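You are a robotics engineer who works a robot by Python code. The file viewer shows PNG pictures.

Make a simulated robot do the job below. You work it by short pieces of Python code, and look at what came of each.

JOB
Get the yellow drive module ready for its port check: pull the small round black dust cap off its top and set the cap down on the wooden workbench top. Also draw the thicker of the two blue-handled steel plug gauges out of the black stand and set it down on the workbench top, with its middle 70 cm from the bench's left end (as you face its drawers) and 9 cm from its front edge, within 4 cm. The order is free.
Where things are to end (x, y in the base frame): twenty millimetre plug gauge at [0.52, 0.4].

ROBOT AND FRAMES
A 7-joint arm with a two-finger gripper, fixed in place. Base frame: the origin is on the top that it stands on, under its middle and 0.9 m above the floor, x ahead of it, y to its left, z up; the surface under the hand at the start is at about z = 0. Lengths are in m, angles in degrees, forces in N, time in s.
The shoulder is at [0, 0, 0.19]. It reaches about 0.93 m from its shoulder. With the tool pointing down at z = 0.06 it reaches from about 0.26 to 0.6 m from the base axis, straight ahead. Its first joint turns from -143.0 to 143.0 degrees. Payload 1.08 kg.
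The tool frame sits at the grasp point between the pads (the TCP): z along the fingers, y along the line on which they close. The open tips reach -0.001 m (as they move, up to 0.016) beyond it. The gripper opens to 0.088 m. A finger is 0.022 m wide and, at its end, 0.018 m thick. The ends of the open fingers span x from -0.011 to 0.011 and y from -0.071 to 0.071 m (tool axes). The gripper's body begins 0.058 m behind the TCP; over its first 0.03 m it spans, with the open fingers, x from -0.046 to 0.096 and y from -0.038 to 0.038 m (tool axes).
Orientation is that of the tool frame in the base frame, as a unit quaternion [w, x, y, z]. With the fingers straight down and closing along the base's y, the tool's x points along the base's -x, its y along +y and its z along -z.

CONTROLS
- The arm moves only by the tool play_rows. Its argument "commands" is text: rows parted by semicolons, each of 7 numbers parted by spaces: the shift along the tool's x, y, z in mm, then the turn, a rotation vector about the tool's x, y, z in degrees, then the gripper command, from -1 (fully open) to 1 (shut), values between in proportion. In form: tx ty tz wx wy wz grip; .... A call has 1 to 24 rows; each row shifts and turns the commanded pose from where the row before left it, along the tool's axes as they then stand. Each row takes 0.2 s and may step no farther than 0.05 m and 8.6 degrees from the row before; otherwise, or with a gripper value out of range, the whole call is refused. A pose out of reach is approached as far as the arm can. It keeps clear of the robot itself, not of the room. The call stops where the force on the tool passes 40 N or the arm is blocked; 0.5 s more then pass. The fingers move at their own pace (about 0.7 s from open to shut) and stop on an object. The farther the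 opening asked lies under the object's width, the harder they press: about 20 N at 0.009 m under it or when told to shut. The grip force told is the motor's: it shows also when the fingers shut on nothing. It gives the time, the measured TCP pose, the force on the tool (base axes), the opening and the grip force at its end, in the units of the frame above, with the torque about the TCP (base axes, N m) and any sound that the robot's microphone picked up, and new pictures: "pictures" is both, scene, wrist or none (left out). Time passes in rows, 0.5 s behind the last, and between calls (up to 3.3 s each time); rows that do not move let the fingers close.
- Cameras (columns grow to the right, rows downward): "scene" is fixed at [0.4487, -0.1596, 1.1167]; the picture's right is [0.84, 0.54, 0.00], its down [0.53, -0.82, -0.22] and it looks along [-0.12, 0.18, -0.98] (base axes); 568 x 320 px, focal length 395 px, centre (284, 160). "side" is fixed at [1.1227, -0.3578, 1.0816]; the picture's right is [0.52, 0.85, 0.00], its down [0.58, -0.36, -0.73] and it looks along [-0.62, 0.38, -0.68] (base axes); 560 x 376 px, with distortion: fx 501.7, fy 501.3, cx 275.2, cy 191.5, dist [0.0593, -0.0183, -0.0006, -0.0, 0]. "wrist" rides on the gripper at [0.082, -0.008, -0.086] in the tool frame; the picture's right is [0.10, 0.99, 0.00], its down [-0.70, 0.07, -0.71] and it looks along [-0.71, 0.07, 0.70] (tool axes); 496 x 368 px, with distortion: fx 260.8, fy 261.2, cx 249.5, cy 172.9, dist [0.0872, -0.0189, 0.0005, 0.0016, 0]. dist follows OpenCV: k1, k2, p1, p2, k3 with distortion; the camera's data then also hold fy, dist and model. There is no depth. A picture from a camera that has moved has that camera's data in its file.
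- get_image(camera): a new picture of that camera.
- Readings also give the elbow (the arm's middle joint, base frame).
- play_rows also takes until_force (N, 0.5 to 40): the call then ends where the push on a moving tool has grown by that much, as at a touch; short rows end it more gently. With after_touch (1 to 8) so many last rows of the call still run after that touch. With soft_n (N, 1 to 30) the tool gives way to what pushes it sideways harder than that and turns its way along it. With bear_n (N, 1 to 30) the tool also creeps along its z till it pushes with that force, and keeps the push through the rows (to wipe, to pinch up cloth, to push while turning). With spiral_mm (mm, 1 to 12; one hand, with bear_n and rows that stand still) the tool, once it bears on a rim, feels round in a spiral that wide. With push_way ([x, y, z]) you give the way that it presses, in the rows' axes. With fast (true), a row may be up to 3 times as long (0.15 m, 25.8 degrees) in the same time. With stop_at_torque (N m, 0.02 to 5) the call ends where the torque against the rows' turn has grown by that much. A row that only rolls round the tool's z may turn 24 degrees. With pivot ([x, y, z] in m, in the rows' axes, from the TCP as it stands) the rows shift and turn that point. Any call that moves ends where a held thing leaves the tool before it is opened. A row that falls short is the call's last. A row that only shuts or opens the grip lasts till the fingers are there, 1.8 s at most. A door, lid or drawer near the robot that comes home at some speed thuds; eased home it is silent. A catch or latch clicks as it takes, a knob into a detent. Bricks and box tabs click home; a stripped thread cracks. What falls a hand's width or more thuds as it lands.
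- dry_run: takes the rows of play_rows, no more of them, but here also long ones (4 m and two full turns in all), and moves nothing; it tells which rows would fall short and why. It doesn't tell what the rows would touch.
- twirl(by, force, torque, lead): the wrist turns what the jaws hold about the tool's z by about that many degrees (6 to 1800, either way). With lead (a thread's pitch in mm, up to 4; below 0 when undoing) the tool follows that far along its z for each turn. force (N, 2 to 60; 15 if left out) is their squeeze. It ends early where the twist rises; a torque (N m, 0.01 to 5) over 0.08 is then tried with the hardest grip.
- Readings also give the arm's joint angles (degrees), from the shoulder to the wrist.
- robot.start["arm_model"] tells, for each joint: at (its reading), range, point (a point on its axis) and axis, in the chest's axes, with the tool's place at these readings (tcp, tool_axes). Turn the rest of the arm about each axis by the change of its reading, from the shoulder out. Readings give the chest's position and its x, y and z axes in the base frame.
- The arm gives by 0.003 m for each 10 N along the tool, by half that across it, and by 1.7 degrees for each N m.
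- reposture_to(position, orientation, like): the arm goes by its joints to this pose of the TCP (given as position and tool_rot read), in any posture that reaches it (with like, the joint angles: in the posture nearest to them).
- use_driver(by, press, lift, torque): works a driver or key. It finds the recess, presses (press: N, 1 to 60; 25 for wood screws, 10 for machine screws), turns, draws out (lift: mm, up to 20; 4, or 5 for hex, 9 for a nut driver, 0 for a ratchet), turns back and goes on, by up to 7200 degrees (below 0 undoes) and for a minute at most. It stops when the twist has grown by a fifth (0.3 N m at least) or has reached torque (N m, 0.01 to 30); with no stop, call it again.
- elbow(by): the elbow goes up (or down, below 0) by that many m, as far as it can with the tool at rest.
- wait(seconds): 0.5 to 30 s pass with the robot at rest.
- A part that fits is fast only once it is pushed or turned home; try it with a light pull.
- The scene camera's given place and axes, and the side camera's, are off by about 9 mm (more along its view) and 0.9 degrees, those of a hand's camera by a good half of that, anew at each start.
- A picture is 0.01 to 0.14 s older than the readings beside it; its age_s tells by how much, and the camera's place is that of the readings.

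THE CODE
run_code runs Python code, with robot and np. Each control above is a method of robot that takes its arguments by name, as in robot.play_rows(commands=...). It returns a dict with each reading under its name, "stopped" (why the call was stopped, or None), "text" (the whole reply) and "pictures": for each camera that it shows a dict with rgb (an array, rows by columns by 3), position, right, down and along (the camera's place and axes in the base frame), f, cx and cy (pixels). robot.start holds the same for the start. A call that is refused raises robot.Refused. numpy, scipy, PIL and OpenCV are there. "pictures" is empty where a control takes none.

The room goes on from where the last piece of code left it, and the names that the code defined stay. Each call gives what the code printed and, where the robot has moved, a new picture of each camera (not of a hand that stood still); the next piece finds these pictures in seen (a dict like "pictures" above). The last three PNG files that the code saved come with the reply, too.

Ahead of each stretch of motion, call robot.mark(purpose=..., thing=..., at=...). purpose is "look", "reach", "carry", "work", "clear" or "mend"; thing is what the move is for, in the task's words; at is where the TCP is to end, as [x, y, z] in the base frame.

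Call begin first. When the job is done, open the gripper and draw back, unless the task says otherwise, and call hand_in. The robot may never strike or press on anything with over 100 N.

Request:
begin()

```text
The code runs in /workdir/runs/start0.
clock: 0.0
position: [0.3189, 0.1044, 0.4642]
tool_rot: [0.0, 0.0, 1.0, 0.0]
contact_force: [0.3, -0.7, 0.6]
ft_torque: [-0.01, 0.03, 0.0]
gripper_width: 0.088
finger_force: 0.1
joint angles: [-18.8, 3.1, 0.4, 16.3, -0.7, 35.2, 18.5]
elbow: [0.1338, 0.047, 0.6763]
chest position: [-0.0007, 0.0006, 0.2754]
chest axes: [[1.0, 0.0, 0.0], [0.0, 1.0, 0.0], [0.0, 0.0, 1.0]]
at 0 s; pictures: scene, wrist, side
```

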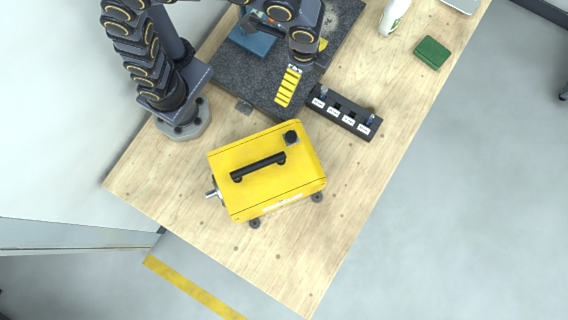

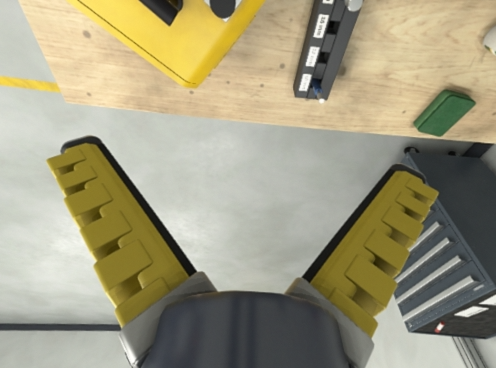

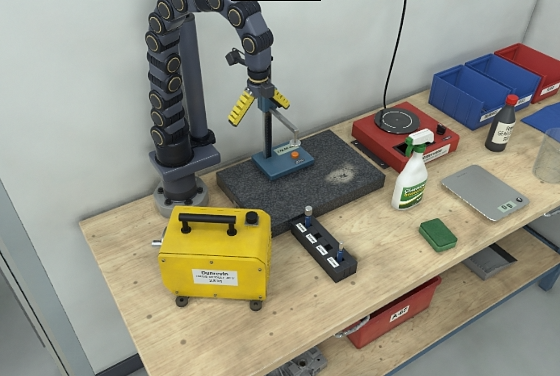

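```python
import numpy as np, cv2
from PIL import Image
st=robot.start
print(st.keys())
for k,v in st.items():
    if k!='pictures': print(k,v)
for n,p in st['pictures'].items():
    print(n,{k:v for k,v in p.items() if k!='rgb'})
def crop(p,box,s,name):
    im=Image.fromarray(p['rgb']).crop(box)
    im=im.resize((im.width*s,im.height*s),Image.BICUBIC); im.save(name)
P0=st['pictures']
crop(P0['scene'],(190,50,410,240),5,'a.png')
crop(P0['side'],(140,170,380,330),5,'b.png')
crop(P0['wrist'],(130,0,400,130),4,'c.png')
```

```text
dict_keys(['stopped', 'text', 'clock', 'position', 'tool_rot', 'contact_force', 'ft_torque', 'gripper_width', 'finger_force', 'joint angles', 'elbow', 'chest position', 'chest axes', 'pictures', 'arm_model'])
stopped None
text clock: 0.0
position: [0.3189, 0.1044, 0.4642]
tool_rot: [0.0, 0.0, 1.0, 0.0]
contact_force: [0.3, -0.7, 0.6]
ft_torque: [-0.01, 0.03, 0.0]
gripper_width: 0.088
finger_force: 0.1
joint angles: [-18.8, 3.1, 0.4, 16.3, -0.7, 35.2, 18.5]
elbow: [0.1338, 0.047, 0.6763]
chest position: [-0.0007, 0.0006, 0.2754]
chest axes: [[1.0, 0.0, 0.0], [0.0, 1.0, 0.0], [0.0, 0.0, 1.0]]
clock 0.0
position [0.3189, 0.1044, 0.4642]
tool_rot [0.0, 0.0, 1.0, 0.0]
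contact_force [0.3, -0.7, 0.6]
ft_torque [-0.01, 0.03, 0.0]
gripper_width 0.088
finger_force 0.1
joint angles [-18.8, 3.1, 0.4, 16.3, -0.7, 35.2, 18.5]
elbow [0.1338, 0.047, 0.6763]
chest position [-0.0007, 0.0006, 0.2754]
chest axes [[1.0, 0.0, 0.0], [0.0, 1.0, 0.0], [0.0, 0.0, 1.0]]
arm_model {'at': [-18.8, 3.06, 0.36, 16.32, -0.74, 35.18, 18.5], 'range': [[-141.0, 141.0], [-24.0, 37.0], [-36.0, 36.0], [-17.0, 37.0], [-164.0, 164.0], [-39.0, 39.0], [-172.0, 172.0]], 'point': [[0.0, 0.0, -0.085], [0.0085, 0.0029, 0.1118], [0.0255, 0.0083, 0.2224], [0.1381, 0.044, 0.3997], [0.1893, 0.0612, 0.4148], [0.319, 0.1045, 0.3645], [0.319, 0.1045, 0.3045]], 'axis': [[0.0, 0.0, -1.0], [-0.967, 2.8399, 0.0], [1.8691, 0.6364, -0.3187], [-1.2816, 3.7888, 0.0501], [0.9137, 0.3055, 0.2679], [-0.9514, 2.8452, 0.0], [0.0, 0.0, -1.0]], 'slides': [False, False, False, False, False, False, False], 'tcp': [0.319, 0.1045, 0.1896], 'tool_axes': [[-1.0, 0.0001, 0.0], [0.0001, 1.0, 0.0], [0.0, 0.0, -1.0]]}
scene {'position': array([ 0.4487, -0.1596,  1.1167]), 'right': array([0.8425, 0.5387, 0.    ]), 'down': array([ 0.5256, -0.822 , -0.2194]), 'along': array([-0.1182,  0.1849, -0.9756]), 'f': 395.3, 'cx': 284.0, 'cy': 160.0, 'age_s': 0.043}
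wrist {'position': array([0.2371, 0.0963, 0.5502]), 'right': array([-0.1023,  0.9947, -0.0019]), 'down': array([0.7009, 0.0735, 0.7095]), 'along': array([ 0.7059,  0.0712, -0.7047]), 'f': 260.8, 'cx': 249.5, 'cy': 172.9, 'fy': 261.2, 'dist': array([ 0.0872, -0.0189,  0.0005,  0.0016,  0.    ]), 'model': 'radial', 'age_s': 0.034}
side {'position': array([ 1.1227, -0.3578,  1.0816]), 'right': array([0.5237, 0.8519, 0.    ]), 'down': array([ 0.5804, -0.3568, -0.732 ]), 'along': array([-0.6236,  0.3833, -0.6813]), 'f': 501.7, 'cx': 275.2, 'cy': 191.5, 'fy': 501.3, 'dist': array([ 0.0593, -0.0183, -0.0006, -0.    ,  0.    ]), 'model': 'radial', 'age_s': 0.021}
at 0 s; pictures: a.png, b.png, c.png
```

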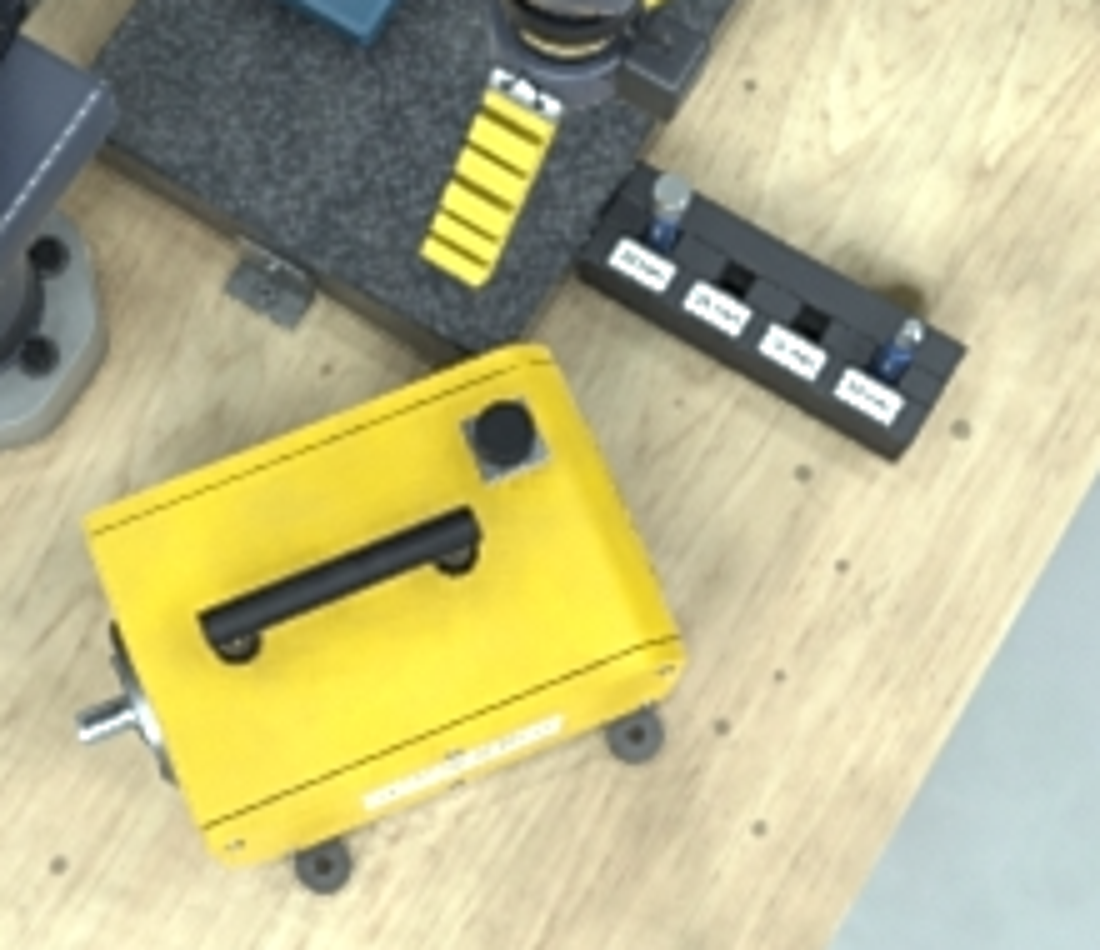

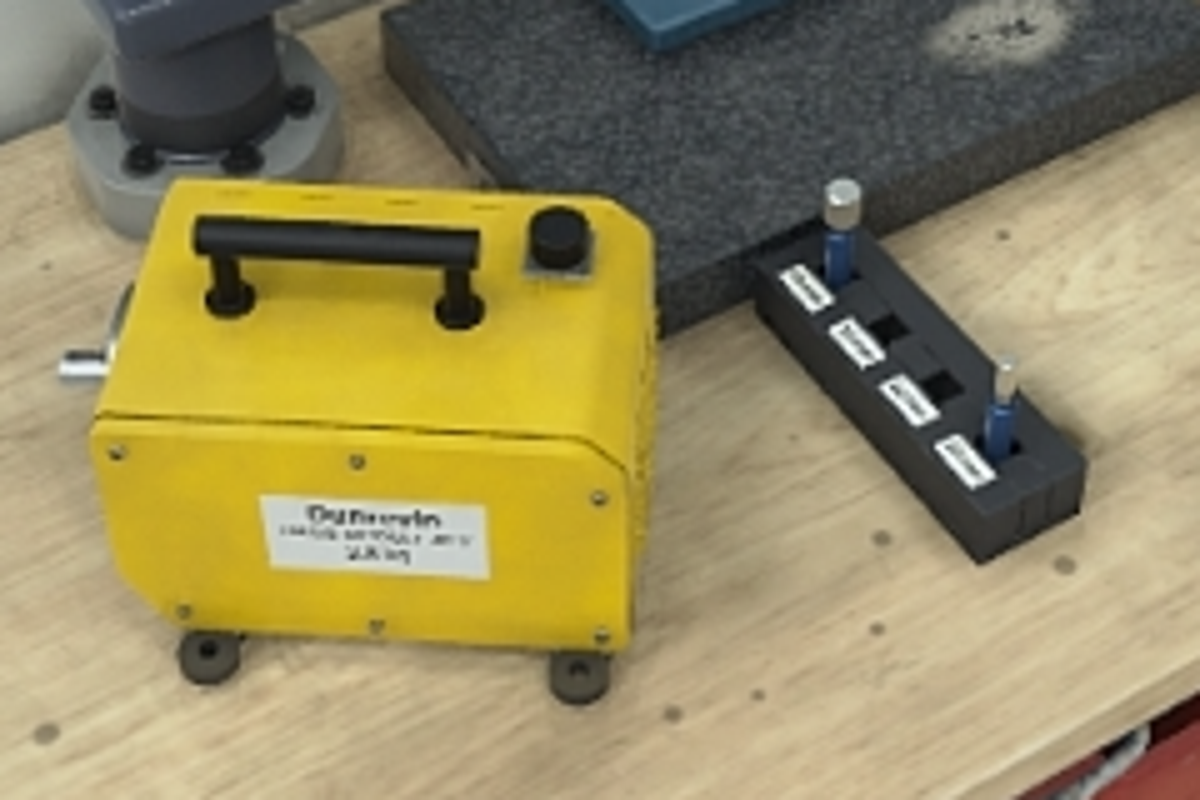

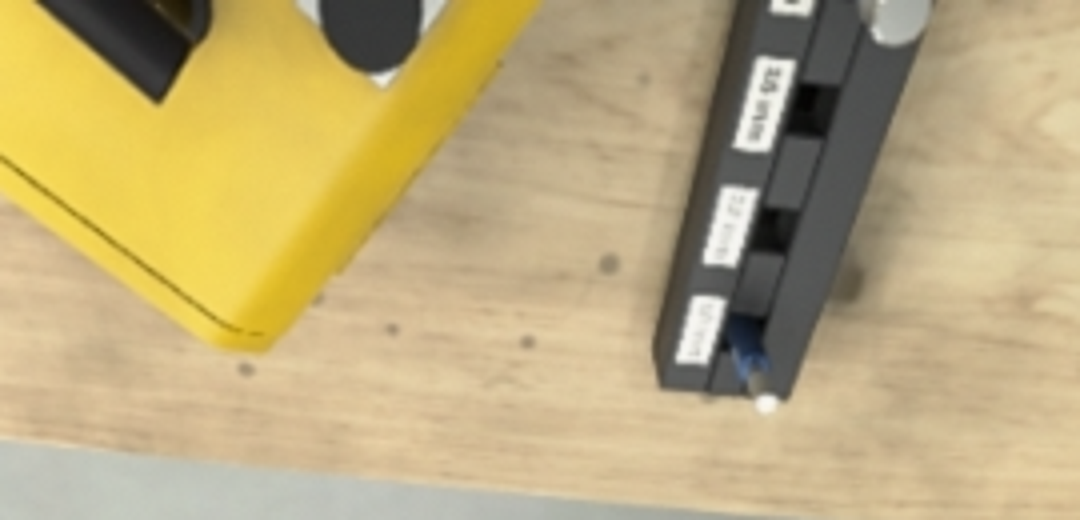

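```python
from scipy.spatial.transform import Rotation as Rot
from scipy.optimize import least_squares
def Kd(p):
    K=np.array([[p['f'],0,p['cx']],[0,p.get('fy',p['f']),p['cy']],[0,0,1.]])
    return K,np.array(p.get('dist',np.zeros(5)),float)
def Rc(p): return np.array([p['right'],p['down'],p['along']],float)
def ray(p,uv):
    K,d=Kd(p)
    n=cv2.undistortPoints(np.array([[uv]],float),K,d)[0,0]
    v=Rc(p).T@np.array([n[0],n[1],1]); return np.array(p['position'],float),v/np.linalg.norm(v)
def proj(p,X):
    K,d=Kd(p); X=np.atleast_2d(np.array(X,float))
    c=(X-p['position'])@Rc(p).T
    return cv2.projectPoints(c,np.zeros(3),np.zeros(3),K,d)[0].reshape(-1,2).squeeze()
def onz(p,uv,z):
    o,v=ray(p,uv); return o+v*(z-o[2])/v[2]
def tri(obs):
    A=np.zeros((3,3));b=np.zeros(3);rs=[]
    for p,uv in obs:
        o,v=ray(p,uv);M=np.eye(3)-np.outer(v,v);A+=M;b+=M@o;rs.append((o,M))
    X=np.linalg.solve(A,b)
    return X,[round(float(np.linalg.norm(M@(X-o)))*1000,1) for o,M in rs]
np.set_printoptions(precision=4,suppress=True)
sc=lambda x,y:(190+x/5-.5,50+y/5-.5)
sd=lambda x,y:(140+x/5-.5,170+y/5-.5)
wr=lambda x,y:(130+x/4-.5,y/4-.5)
S,D,W=P0['scene'],P0['side'],P0['wrist']
pts={'cap':[(S,sc(505,428)),(D,sd(559,226))],
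'g20':[(S,sc(672,188)),(D,sd(843,190)),(W,wr(897,20))],
'g10':[(S,sc(911,329)),(D,sd(1007,367)),(W,wr(766,403))],
'hole16':[(S,sc(738,279)),(D,sd(887,327)),(W,wr(812,111))],
'hole12':[(S,sc(811,322)),(D,sd(941,386)),(W,wr(772,231))],
'spot1':[(S,sc(803,473)),(D,sd(882,538)),(W,wr(609,264))],
'spot2':[(S,sc(842,566)),(D,sd(877,629)),(W,wr(527,342))],
'spot3':[(S,sc(779,676)),(D,sd(758,695)),(W,wr(392,329))],
'spot4':[(S,sc(721,727)),(D,sd(673,714))],
'spot5':[(S,sc(961,429)),(D,sd(1065,565))],
'spot6':[(S,sc(749,86)),(D,sd(1003,234))],
'spot7':[(S,sc(58,864)),(D,sd(46,733))],
'foot1':[(S,sc(323,865)),(D,sd(208,650))],
'foot2':[(S,sc(636,735)),(D,sd(579,670))],
'hand1':[(S,sc(205,628)),(D,sd(197,235))],
'hand2':[(S,sc(475,524)),(D,sd(479,248))],
}
for k,o in pts.items(): print(k,*tri(o))
for uv in [(102,185),(309,319),(490,5)]: print(onz(S,uv,0))
for uv in [(79,222),(163,375),(272,372),(558,215)]: print(onz(D,uv,0))
crop(S,(0,0,568,320),3,'a.png');crop(D,(0,0,560,376),3,'b.png')
```

```text
cap [0.3074 0.0799 0.1428] [9.2, 9.2]
g20 [0.3189 0.2542 0.0991] [15.4, 13.4, 9.8]
g10 [0.4698 0.2538 0.0993] [15.6, 14.6, 9.4]
hole16 [0.369  0.2547 0.0313] [14.2, 13.7, 8.7]
hole12 [0.4192 0.2543 0.0316] [15.5, 13.5, 8.9]
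spot1 [ 0.4608  0.1884 -0.014 ] [15.6, 13.0, 8.5]
spot2 [ 0.5082  0.1515 -0.0134] [15.8, 12.8, 8.1]
spot3 [ 0.5096  0.0758 -0.0142] [15.5, 12.2, 7.5]
spot4 [ 0.486   0.0411 -0.0458] [9.9, 9.9]
spot5 [ 0.5152  0.2773 -0.048 ] [10.1, 10.1]
spot6 [ 0.2895  0.4047 -0.0517] [9.6, 9.6]
spot7 [ 0.1581 -0.2339 -0.2757] [5.3, 5.3]
foot1 [ 0.3341 -0.1528 -0.0296] [9.6, 9.6]
foot2 [ 0.4462  0.0077 -0.0304] [9.8, 9.8]
hand1 [ 0.2422 -0.0914  0.1699] [9.6, 9.6]
hand2 [0.3255 0.0239 0.1721] [8.5, 8.5]
[-0.085  -0.2895  0.    ]
[ 0.6025 -0.2768  0.    ]
[0.5928 0.8295 0.    ]
[-0.0574 -0.3109  0.    ]
[ 0.5182 -0.2833  0.    ]
[ 0.6418 -0.0708  0.    ]
[0.6594 0.9113 0.    ]
at 0 s; pictures: a.png, b.png
```

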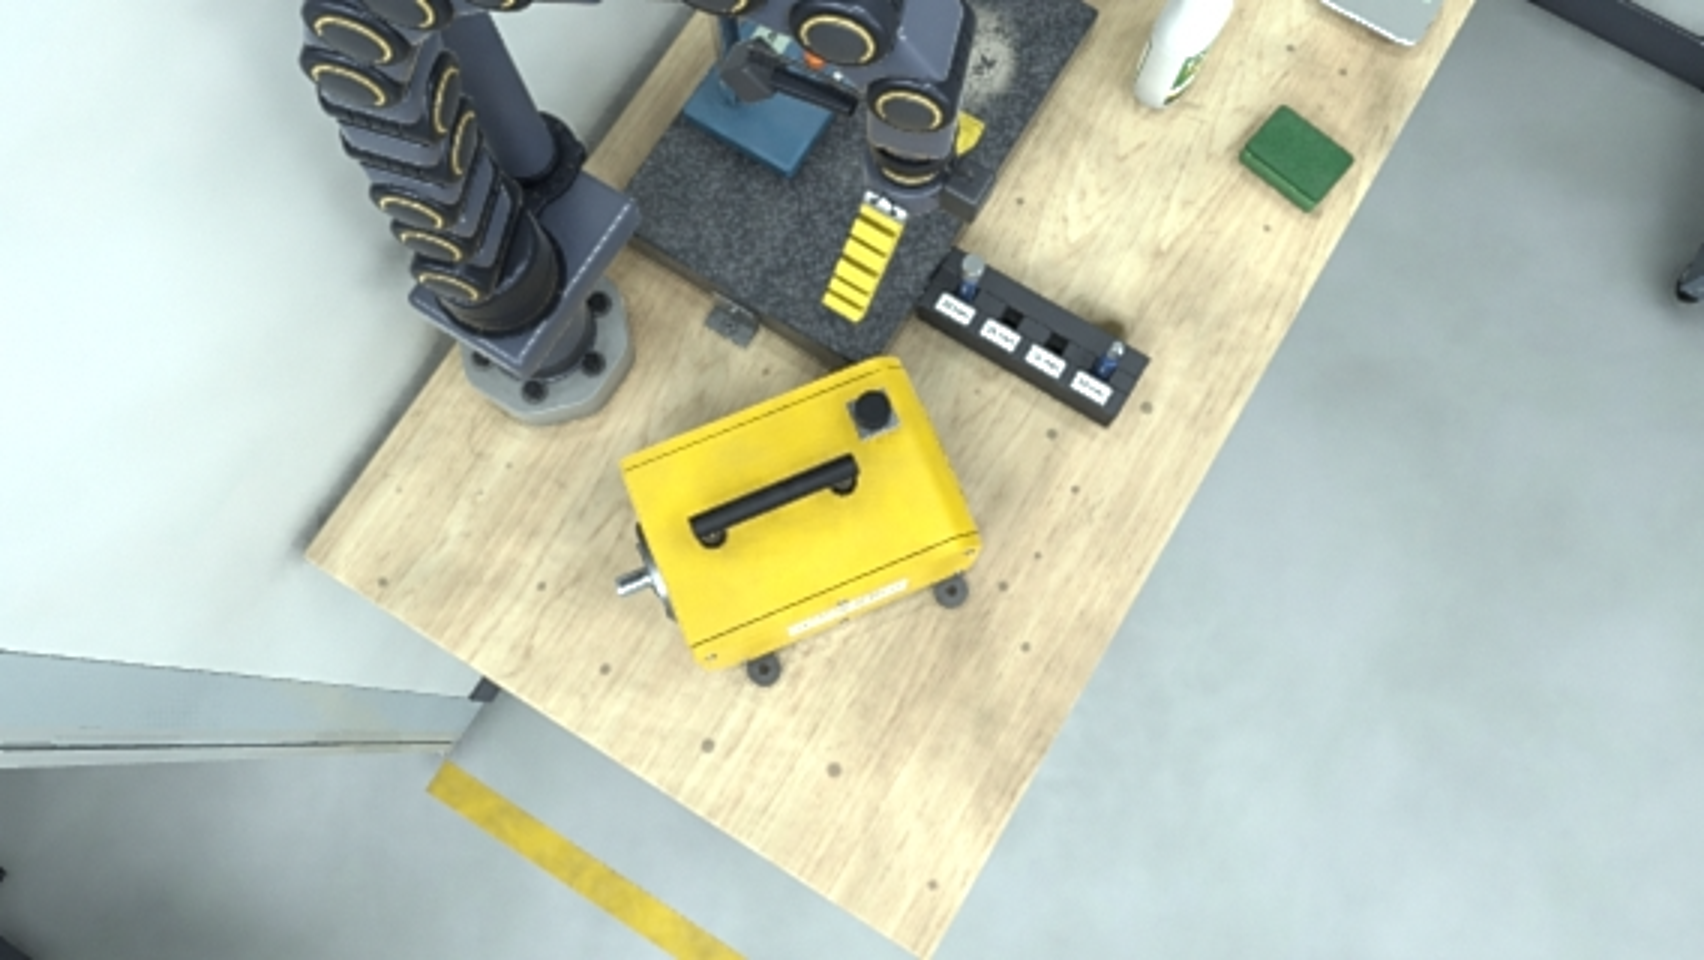

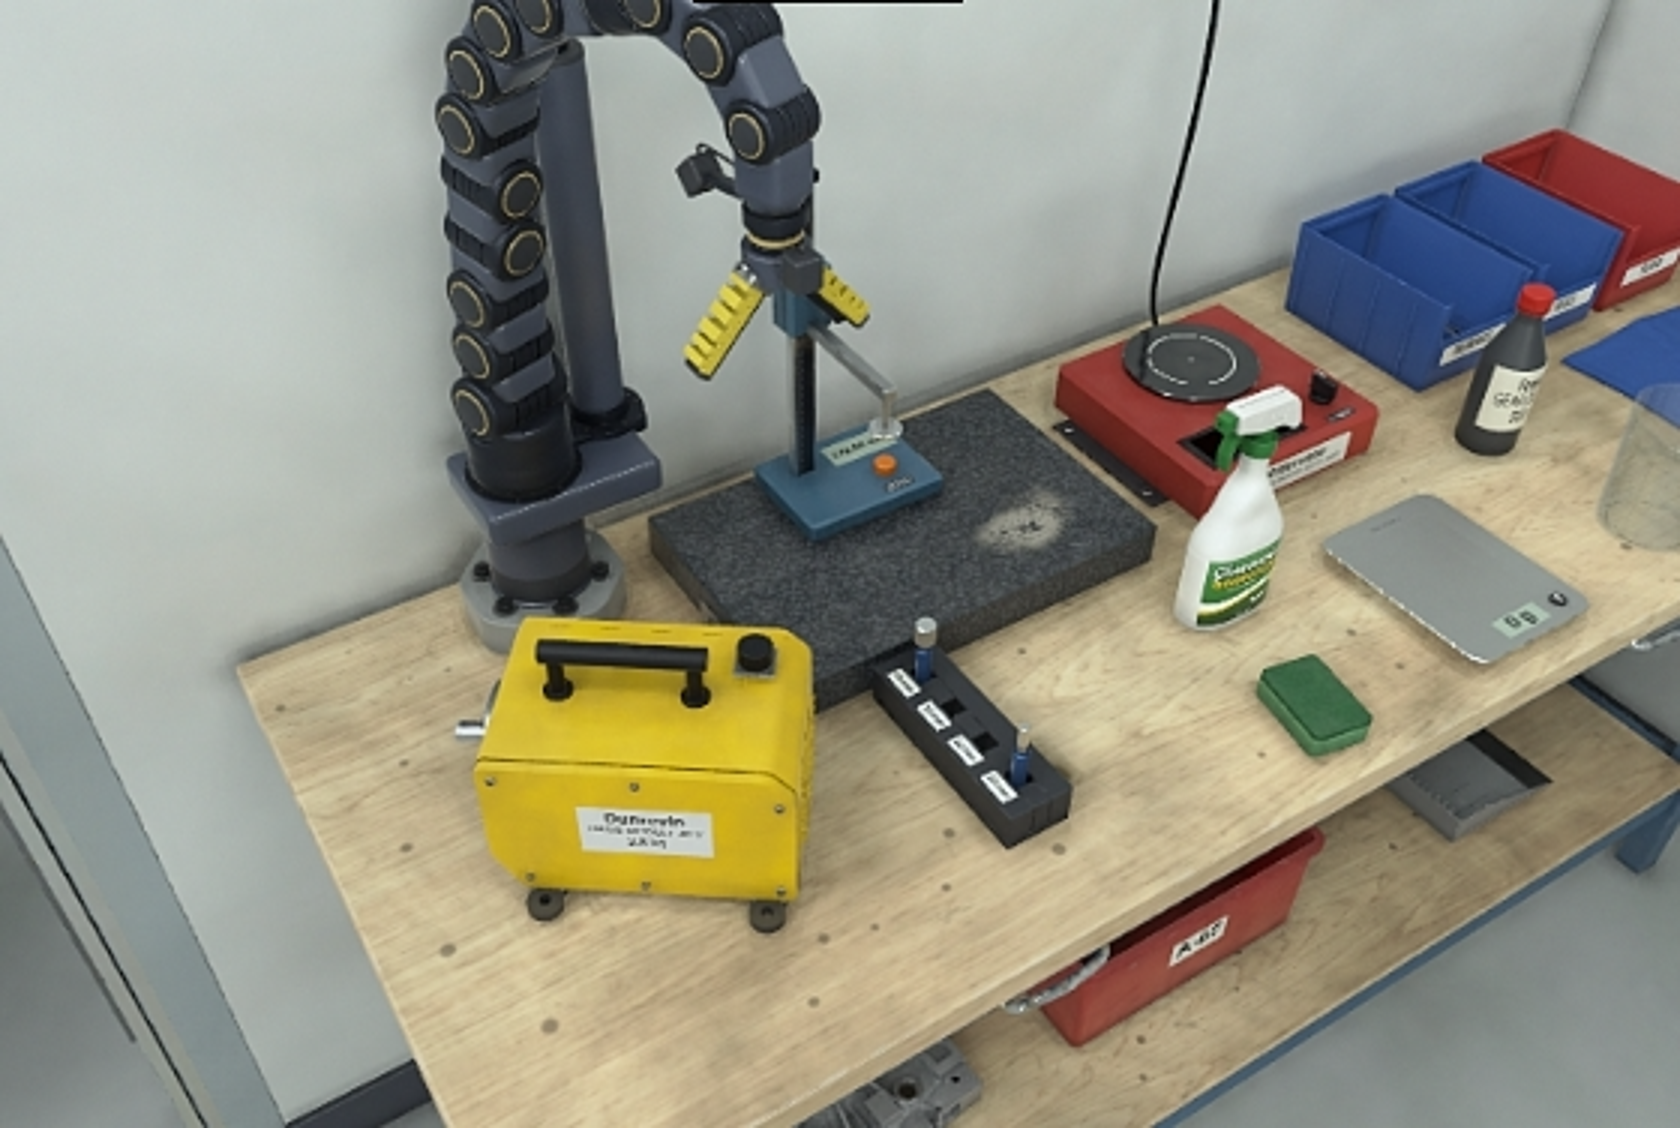

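```python
crop(S,(260,50,340,120),12,'a.png');crop(D,(215,70,305,135),12,'b.png')
a=Image.fromarray(S['rgb']).crop((145,80,225,150)).resize((960,840),Image.BICUBIC)
b=Image.fromarray(D['rgb']).crop((140,160,220,230)).resize((960,840),Image.BICUBIC)
c=Image.new('RGB',(1920,840));c.paste(a,(0,0));c.paste(b,(960,0));c.save('c.png')
print(proj(S,[[.3189+dx,.1044+dy,.4642] for dx in(-.011,.011) for dy in (-.071,.071)]))
print(proj(D,[[.3189+dx,.1044+dy,.4642] for dx in(-.011,.011) for dy in (-.071,.071)]))
print(proj(W,[[.3189+dx,.1044+dy,.4642] for dx in(-.011,.011) for dy in (-.071,.071)]))
```

```text
[[275.5909 108.6489]
 [318.1818  46.016 ]
 [286.2349 115.1145]
 [328.589   52.0148]]
[[231.654  116.7338]
 [287.4138  97.8301]
 [236.5417 121.8132]
 [292.7361 102.4292]]
[[ 72.7802 132.2132]
 [415.5599 160.0025]
 [ 91.4395 171.6308]
 [390.3231 192.9326]]
at 0 s; pictures: a.png, b.png, c.png
```

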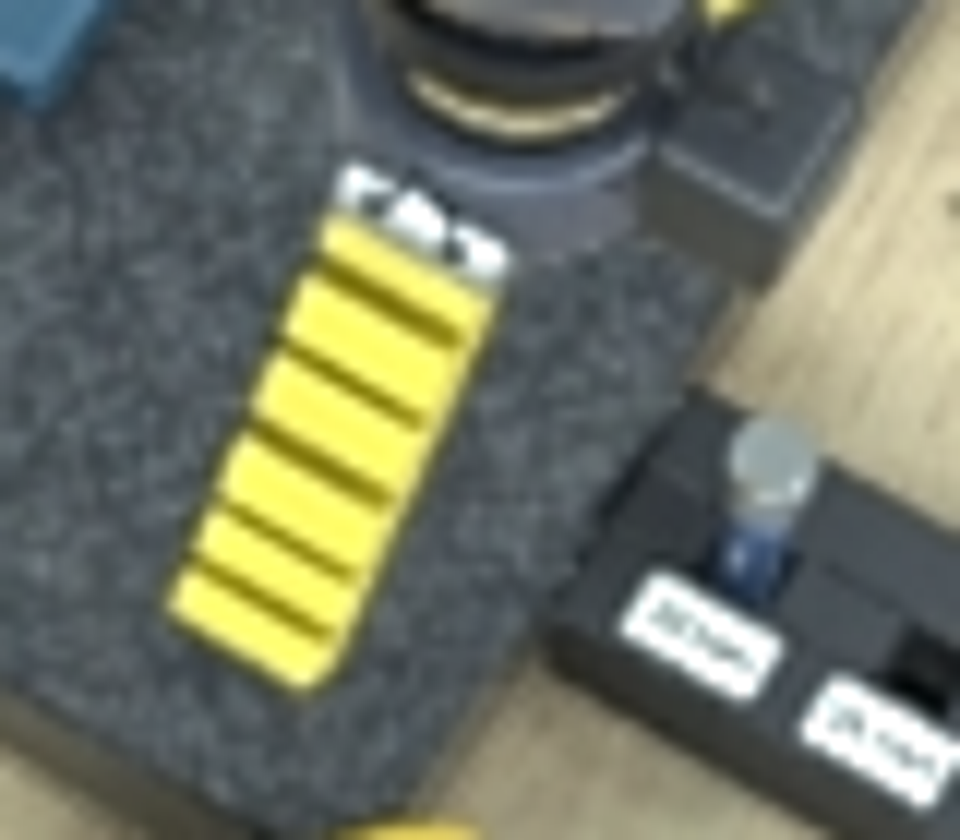

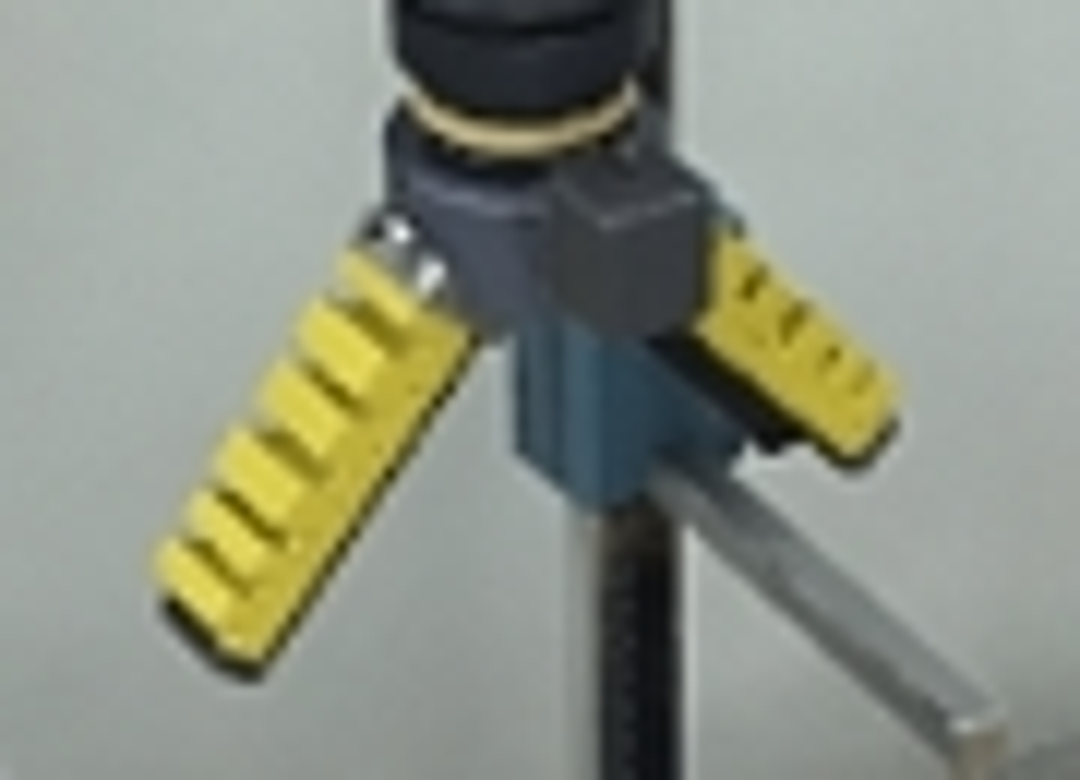

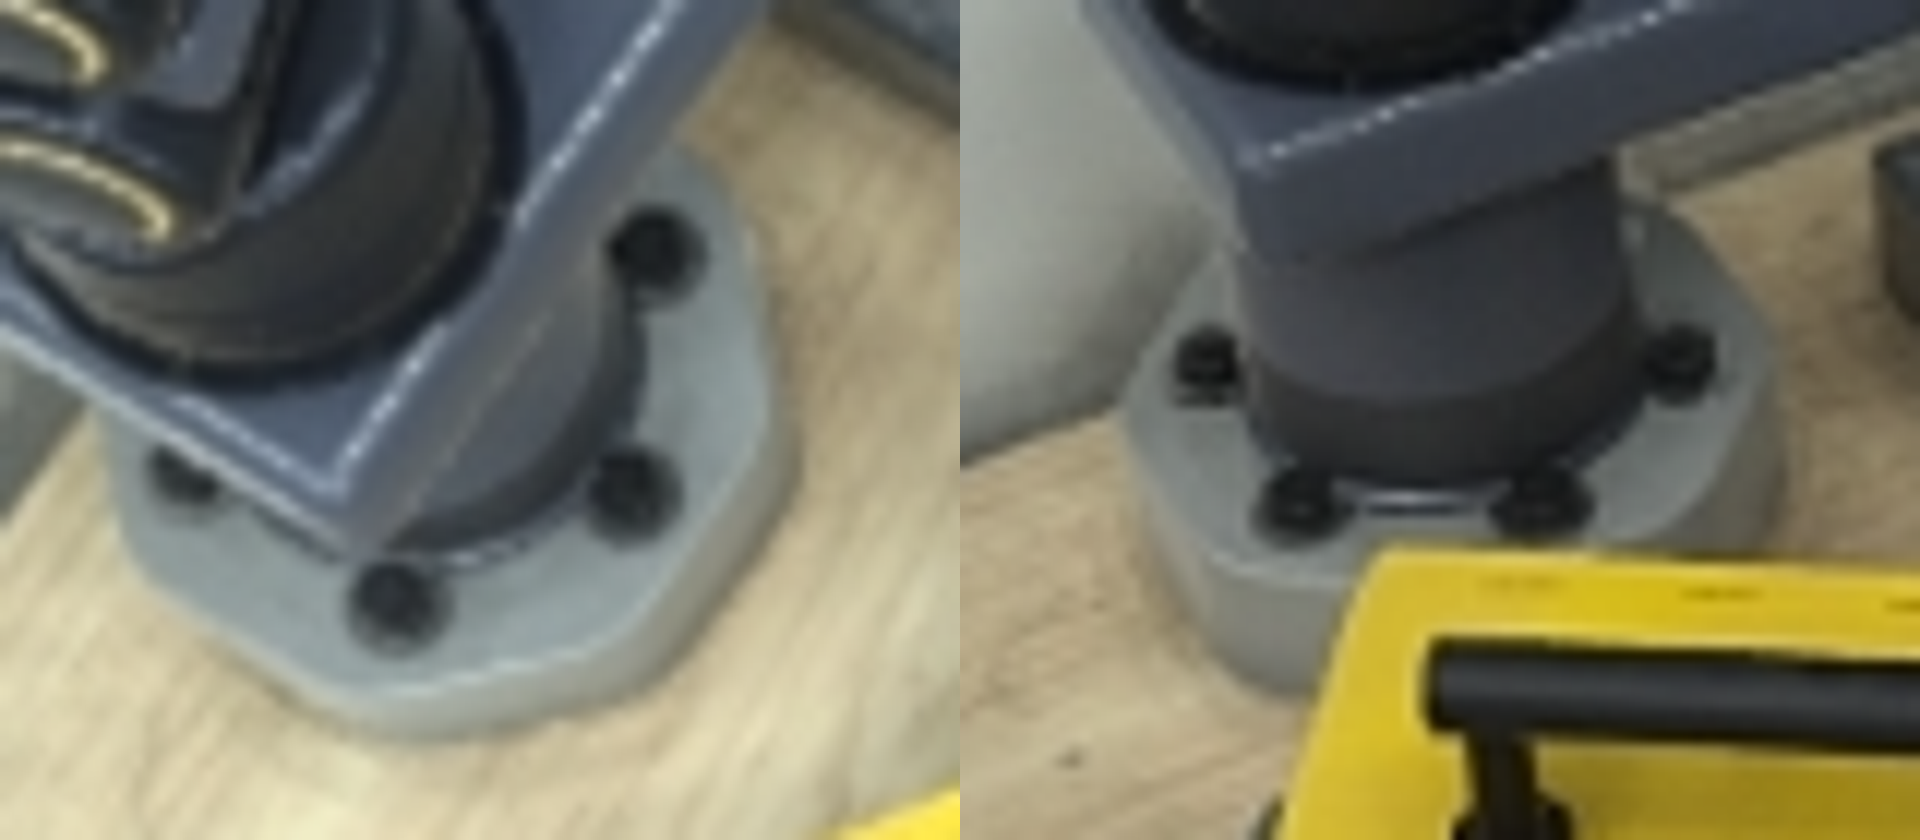

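```python
def blob(p,uv,r=3):
    g=p['rgb'].astype(float).mean(2)
    u,v=uv
    for _ in range(3):
        ui,vi=int(round(u)),int(round(v))
        w=g[vi-r:vi+r+1,ui-r:ui+r+1]
        bg=np.median(np.r_[w[0],w[-1],w[:,0],w[:,-1]])
        d=bg-w; d=np.clip(d-0.35*d.max(),0,None)
        yy,xx=np.mgrid[vi-r:vi+r+1,ui-r:ui+r+1]
        u,v=(d*xx).sum()/d.sum(),(d*yy).sum()/d.sum()
    return (u,v)
t3=lambda x,y:(x/3-.5,y/3-.5)
sp=[((1051,434),(949,833),wr(609,264)),((1075,489),(946,887),wr(527,342)),((1038,555),(875,927),wr(392,329)),((1003,586),(823,938),None),((1146,407),(1059,849),None),((1020,201),(1022,650),None),((1025,647),(814,1002),wr(246,369)),((833,770),(549,1026),None),((707,746),(447,950),None),((604,668),(406,848),None),((541,586),(403,764),None),((382,582),(280,708),None),((1343,72),(1392,679),None),((1291,48),(1351,631),None)]
cams={'S':S,'D':D,'W0':W}
OB={}  # name -> list (cam,uv)
for i,(a,b,c) in enumerate(sp):
    o=[('S',blob(S,t3(*a))),('D',blob(D,t3(*b)))]
    if c: o.append(('W0',blob(W,c)))
    OB['s%d'%i]=o
OB['scorner']=[('S',t3(306,554)),('D',t3(238,666))]
nm={id(S):'S',id(D):'D',id(W):'W0'}
for k in ['cap','g20','g10','hole16','hole12','foot1','foot2']:
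    OB['_'+k]=[(nm[id(p)],uv) for p,uv in pts[k]]
bolts=[((190,470),(248,360)),((398,600),(343,505)),((630,490),(583,500)),((655,250),(718,360))]
bolts=[((145+a[0]/12-.5,80+a[1]/12-.5),(140+b[0]/12-.5,160+b[1]/12-.5)) for a,b in bolts]
fing=[('S',-1,-1,(260+168/12-.5,50+607/12-.5)),('S',1,-1,(260+310/12-.5,50+690/12-.5)),('D',-1,-1,(215+153/12-.5,70+565/12-.5)),('D',1,-1,(215+222/12-.5,70+632/12-.5)),('D',1,1,(215+903/12-.5,70+392/12-.5))]
toolR={'W0':Rot.from_quat([0,1,0,0]).as_matrix()}
def adj(p,d,Rt=None):
    q=dict(p); dp,dr=d[:3],d[3:]
    if Rt is not None: dp=Rt@dp; dr=Rt@dr
    R=Rot.from_rotvec(dr).as_matrix()
    q['position']=np.array(p['position'])+dp
    for k in('right','down','along'): q[k]=R@np.array(p[k])
    return q
def solve(verbose=True):
    global CAL,PT,C
    names=list(OB)
    X0=np.array([tri([(cams[c],uv) for c,uv in OB[n]])[0] for n in names])
    def mk(x):
        return {c:adj(p,x[0:6]) if c[0]=='S' else adj(p,x[6:12]) if c[0]=='D' else adj(p,x[12:18],toolR[c]) for c,p in cams.items()}
    def res(x):
        C=mk(x);X=x[23:].reshape(-1,3);r=[]
        for i,s in((0,1),(6,1),(12,.55)):
            r+=list(x[i:i+3]/(.007*s))+list(x[i+3:i+6]/np.radians(.6*s))
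        for n,P in zip(names,X):
            for c,uv in OB[n]: r+=list((proj(C[c],P)-uv)/(.3 if n[0]=='s' and n!='scorner' else .6))
            if n[0]=='s': r.append(P[2]/.0005)
        rb,ph,zb,yt,zt=x[18:23]
        for k,(a,b) in enumerate(bolts):
            P=[rb*np.cos(ph+k*np.pi/3),rb*np.sin(ph+k*np.pi/3),zb]
            r+=list((proj(C['S'],P)-a)/.6)+list((proj(C['D'],P)-b)/.6)
        for c,sx,sy,uv in fing:
            r+=list((proj(C[c],[.3189+sx*.011,.1044+sy*yt,.4642+zt])-uv)/.8)
        r+=[(yt-.071)/.002,(zt-.012)/.005]
        return np.array(r)
    x0=np.r_[np.zeros(18),.06,np.radians(-105),.05,.071,.012,X0.ravel()]
    s=least_squares(res,x0,loss='soft_l1',f_scale=2,x_scale=.01)
    CAL=s.x[:18];C=mk(s.x);PT=dict(zip(names,s.x[23:].reshape(-1,3)))
    if verbose:
        print('cost',s.cost,len(s.fun));
        for i in(0,6,12):print(CAL[i:i+3]*1000,np.degrees(CAL[i+3:i+6]))
        print(s.x[18:23])
        for n in names: print(n,PT[n],[round(float(np.linalg.norm(proj(C[c],PT[n])-uv)),1) for c,uv in OB[n]])
solve()
for uv in [t3(306,554),(309,319),(490,5)]: print(onz(C['S'],uv,0))
```

```text
cost 48.27594362624308 165
[ 1.7884 -3.1544  2.3515] [-0.4562 -0.2991 -0.6853]
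[-0.5751  3.0864 -0.4302] [ 0.3772  0.5142 -0.2228]
[ 1.1311 -1.1474  1.0768] [ 0.2554 -0.0659 -0.3655]
[ 0.0598 -2.1065  0.0505  0.0713  0.0157]
s0 [0.4628 0.184  0.0001] [0.1, 0.1, 0.1]
s1 [0.5094 0.1479 0.    ] [0.1, 0.1, 0.0]
s2 [ 0.5105  0.0731 -0.    ] [0.1, 0.1, 0.1]
s3 [0.4974 0.0302 0.    ] [0.1, 0.1]
s4 [0.5272 0.2565 0.    ] [0.2, 0.2]
s5 [0.3134 0.379  0.    ] [0.2, 0.2]
s6 [ 0.5441 -0.008  -0.0001] [0.1, 0.1, 0.2]
s7 [ 0.4516 -0.1978  0.    ] [0.1, 0.1]
s8 [ 0.341  -0.2407  0.    ] [0.1, 0.1]
s9 [ 0.2215 -0.2334 -0.    ] [0.0, 0.0]
s10 [ 0.1266 -0.2009  0.    ] [0.0, 0.0]
s11 [-0.003  -0.2772 -0.    ] [0.1, 0.1]
s12 [ 0.53    0.6713 -0.0001] [3.2, 2.7]
s13 [0.4677 0.6787 0.    ] [0.5, 0.5]
scorner [-0.0817 -0.2947 -0.    ] [0.2, 0.2]
_cap [0.3244 0.0699 0.1808] [0.1, 0.1]
_g20 [0.3234 0.2479 0.1152] [0.7, 0.3, 0.2]
_g10 [0.4718 0.25   0.1096] [0.5, 0.4, 0.5]
_hole16 [0.3719 0.2494 0.0465] [0.5, 0.2, 0.2]
_hole12 [0.4216 0.2491 0.0453] [0.1, 0.2, 0.1]
_foot1 [ 0.3484 -0.1551  0.0149] [0.1, 0.1]
_foot2 [ 0.4583 -0.0014  0.0145] [0.1, 0.1]
[-0.0819 -0.2941  0.    ]
[ 0.6092 -0.2912  0.    ]
[0.6115 0.8115 0.    ]
at 0 s; pictures: none, as the robot has not moved
```

```python
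del OB['s12']; solve(False)
cs,cd,cw=C['S'],C['D'],C['W0']
def side2(imgs,name):
    w=sum(i.width for i in imgs);h=max(i.height for i in imgs);c=Image.new('RGB',(w,h));x=0
    for i in imgs:c.paste(i,(x,0));x+=i.width
    c.save(name)
def cr(p,box,s,g=1.0):
    a=(255*(p['rgb']/255.)**g).astype(np.uint8)
    im=Image.fromarray(a).crop(box);return im.resize((im.width*s,im.height*s),Image.BICUBIC)
side2([cr(S,(270,120,310,170),16,.6),cr(D,(222,200,272,250),16,.6)],'a.png')
side2([cr(S,(305,75,345,115),16,.7),cr(D,(288,195,328,245),16,.7)],'b.png')
print('handle ends',tri([(cs,sc(205,628)),(cd,sd(197,235))]),tri([(cs,sc(475,524)),(cd,sd(479,248))]))
print('flange',tri([(cs,sc(487,481)),(cd,sd(524,277))]),tri([(cs,sc(549,457)),(cd,sd(592,280))]))
print('hg base',tri([(cs,t3(793,172)),(cd,t3(812,531))]),'button',tri([(cs,t3(815,60)),(cd,t3(884,463))]))
print('granite',tri([(cs,t3(1097,10)),(cd,t3(1155,526))]),tri([(cs,t3(625,190)),(cd,t3(650,518))]))
print('tin',tri([(cs,t3(1298,152)),(cd,t3(1315,695))]))
print('bottle',onz(cd,t3(1215,612),0),onz(cs,t3(1158,92),0))
print('stand',tri([(cs,sc(965,349)),(cd,sd(1086,462))]),tri([(cs,sc(905,445)),(cd,sd(982,517))]))
print(PT['_cap'],PT['_g20'])
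```

```text
handle ends (array([ 0.2593, -0.0949,  0.2057]), [1.2, 1.2]) (array([0.341 , 0.0158, 0.2071]), [0.4, 0.4])
flange (array([0.3285, 0.0464, 0.1592]), [0.4, 0.4]) (array([0.3486, 0.074 , 0.1593]), [0.2, 0.2])
hg base (array([0.1258, 0.2483, 0.083 ]), [2.1, 2.1]) button (array([0.0867, 0.3564, 0.0976]), [2.5, 2.5])
granite (array([0.2822, 0.5705, 0.0568]), [0.4, 0.4]) (array([-0.0148,  0.1461,  0.0507]), [14.8, 14.8])
tin (array([0.5273, 0.5598, 0.0271]), [0.6, 0.6])
bottle [0.3732 0.5826 0.    ] [0.374  0.5606 0.    ]
stand (array([0.5046, 0.2829, 0.0432]), [0.5, 0.5]) (array([0.5033, 0.216 , 0.04  ]), [0.1, 0.1])
[0.3246 0.0696 0.1801] [0.3239 0.2477 0.1146]
at 0 s; pictures: a.png, b.png
```

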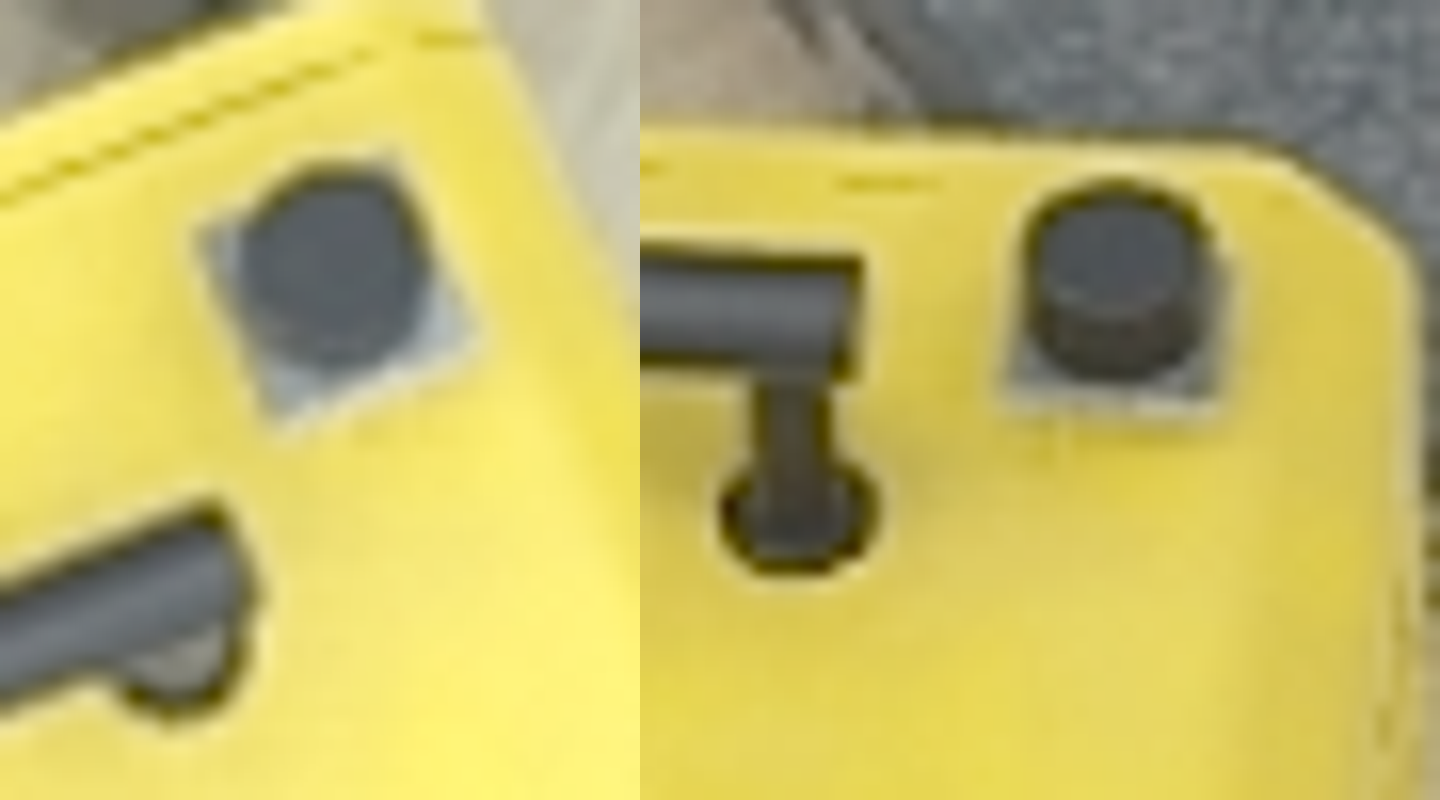

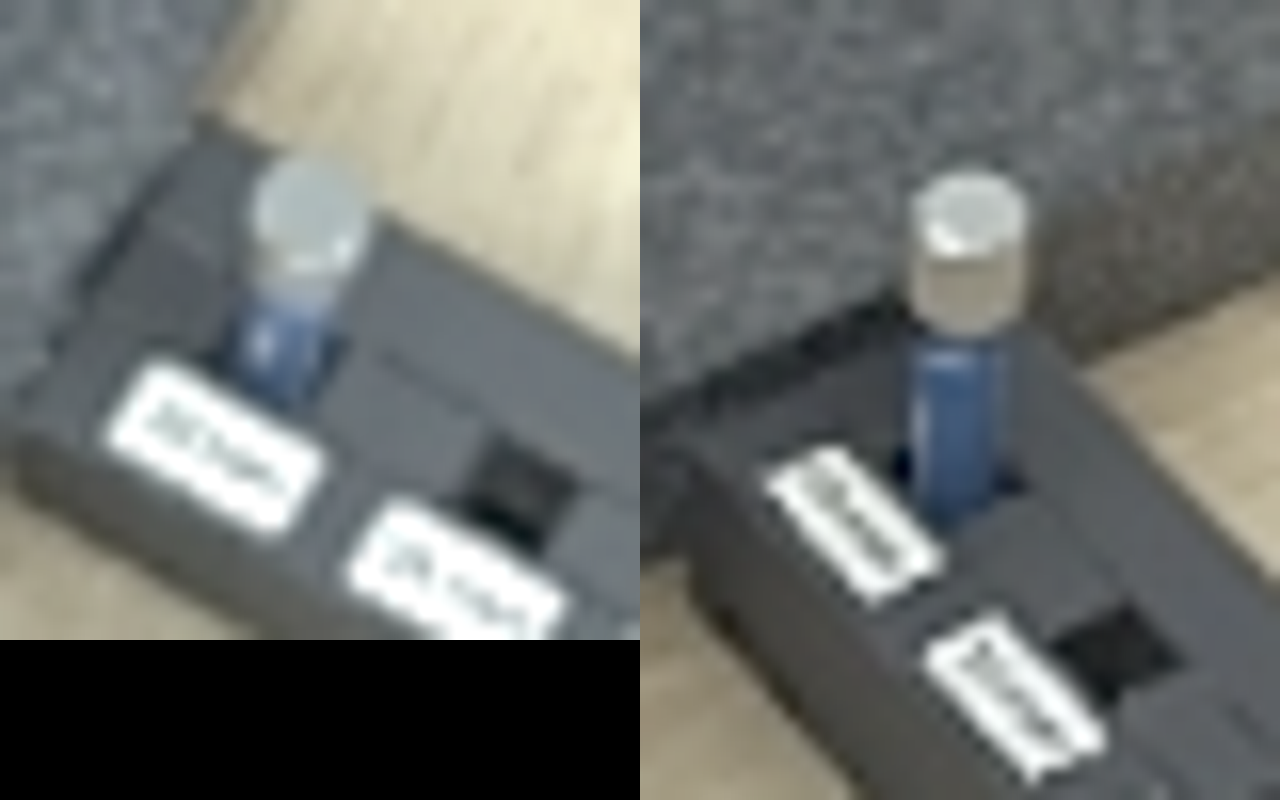

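```python
from scipy.spatial.transform import Slerp
from scipy.interpolate import CubicSpline, PchipInterpolator
R0=Rot.from_quat([0,1,0,0])
def ori(yaw,lean=0):  # lean>0: fingers point outward along yaw
    return Rot.from_euler('z',yaw,degrees=True)*Rot.from_euler('y',-lean,degrees=True)*R0
def q2R(q): return Rot.from_quat([q[1],q[2],q[3],q[0]])
last=robot.start
def pose(): return np.array(last['position'],float),q2R(last['tool_rot'])
def gw(w): return float(np.clip(1-2*w/.088,-1,1))
def torows(seq,start=None):
    p,R=start or pose(); out=[]
    for q,Q,g in seq:
        t=R.inv().apply(np.array(q)-p)*1000; w=np.degrees((R.inv()*Q).as_rotvec())
        out.append(' '.join('%.3f'%v for v in (*t,*w,g))); p,R=np.array(q),Q
    return '; '.join(out)
print(ori(0,20).apply([0,0,1]))
def dry(seq):
    r=robot.dry_run(commands=torows(seq)); print(r['text']); return r
dry([([.3246,.0696,.235],ori(-30),0),([.3246,.0696,.178],ori(-30),0),([.3246,.0696,.23],ori(-30),0),([.49,.14,.2],ori(0),0),([.49,.14,.016],ori(0),0)])
for lean in(0,10,15,20,25,30):
    print('lean',lean)
    dry([([.324,.248,.17],ori(37.5,lean),0),([.324,.248,.10],ori(37.5,lean),0),([.324,.248,.18],ori(37.5,lean),0),([.52,.40,.16],ori(37.5,lean),0),([.52,.40,.09],ori(37.5,lean),0)])
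```

```text
[ 0.342   0.     -0.9397]
every row is in reach
lean 0
would fall short: row 4, 5 (row 4: the arm can't take that pose from this posture; short by 0.056 m and 0.0 degrees; no clear posture reaches the last pose from here; it does with the tool turned by [9.0, -12.0, 0.0] degrees about the base axes)
lean 10
would fall short: row 4, 5 (row 4: the arm can't take that pose from this posture; short by 0.015 m and 0.0 degrees; no clear posture reaches the last pose from here; it does with the tool turned by [15.0, -2.0, 2.0] degrees about the base axes)
lean 15
every row is in reach
lean 20
every row is in reach
lean 25
every row is in reach
lean 30
every row is in reach
at 0 s; pictures: scene, wrist, side
```

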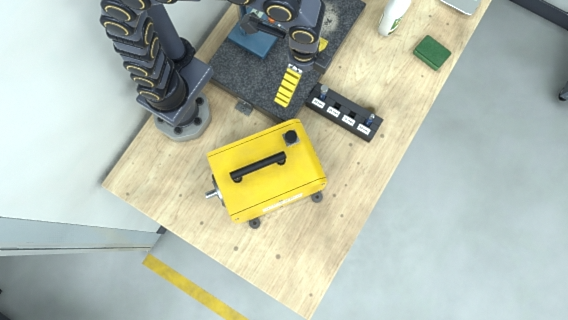

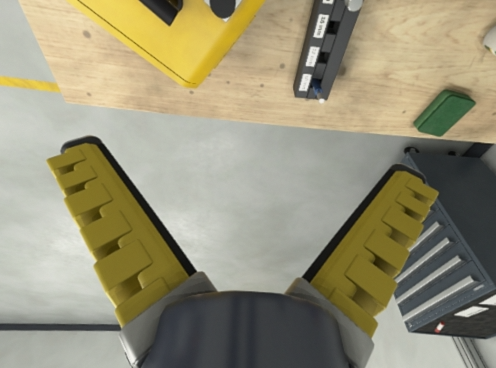

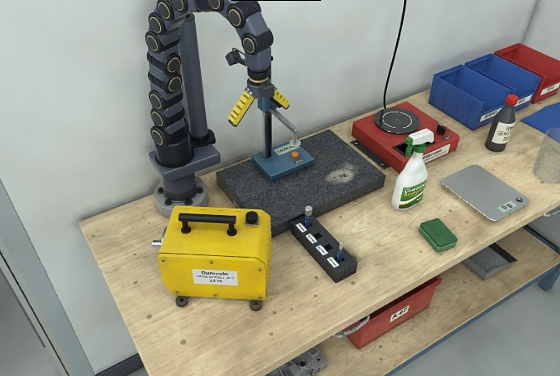

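```python
def path(way,n,g0,g1,gspan=(0,1),rspan=(0,1),Rend=None,ease=True):
    p,R=pose(); P=np.array([p]+[np.array(w,float) for w in way])
    d=np.r_[0,np.cumsum(np.linalg.norm(np.diff(P,axis=0),axis=1))]; 
    f=PchipInterpolator(d/d[-1],P,axis=0) if len(P)>2 else (lambda s:P[0]+(P[1]-P[0])*s)
    sl=Slerp([0,1],Rot.concatenate([R,Rend if Rend is not None else R]))
    seq=[]
    for i in range(1,n+1):
        t=i/n; s=(0.6*(3*t*t-2*t**3)+0.4*t) if ease else t
        s=min(s,1.)
        a=np.clip((s-rspan[0])/(rspan[1]-rspan[0]),0,1); b=np.clip((s-gspan[0])/(gspan[1]-gspan[0]),0,1)
        seq.append((np.array(f(s)),sl(a),g0+(g1-g0)*b))
    return seq
def play(seq,**k):
    global last
    r=robot.play_rows(commands=torows(seq),**k); last=r; print(r['text']); return r
cap=PT['_cap'].copy()
robot.mark(purpose='reach',thing='black dust cap',at=[float(cap[0]),float(cap[1]),.179])
r=play(path([[cap[0],cap[1],.235]],9,-1,gw(.05),Rend=ori(-30),rspan=(0,.9),gspan=(.1,.8)))
```

```text
clock: 2.5
position: [0.3235, 0.0686, 0.2343]
tool_rot: [0.0, 0.258, 0.966, -0.001]
contact_force: [-0.2, 1.1, -0.7]
ft_torque: [-0.01, 0.02, -0.01]
gripper_width: 0.0511
finger_force: 2.8
joint angles: [-10.8, 5.3, -2.4, 29.6, 6.2, 15.4, 37.8]
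elbow: [0.2002, 0.0544, 0.5876]
joints allow a turn about the tool's z of: [170.0, -250.0]
chest position: [0.0002, -0.0002, 0.2743]
chest axes: [[1.0, 0.0, 0.0], [0.0, 1.0, 0.0], [0.0, 0.0, 1.0]]
at 2 s; pictures: scene, wrist, side
```

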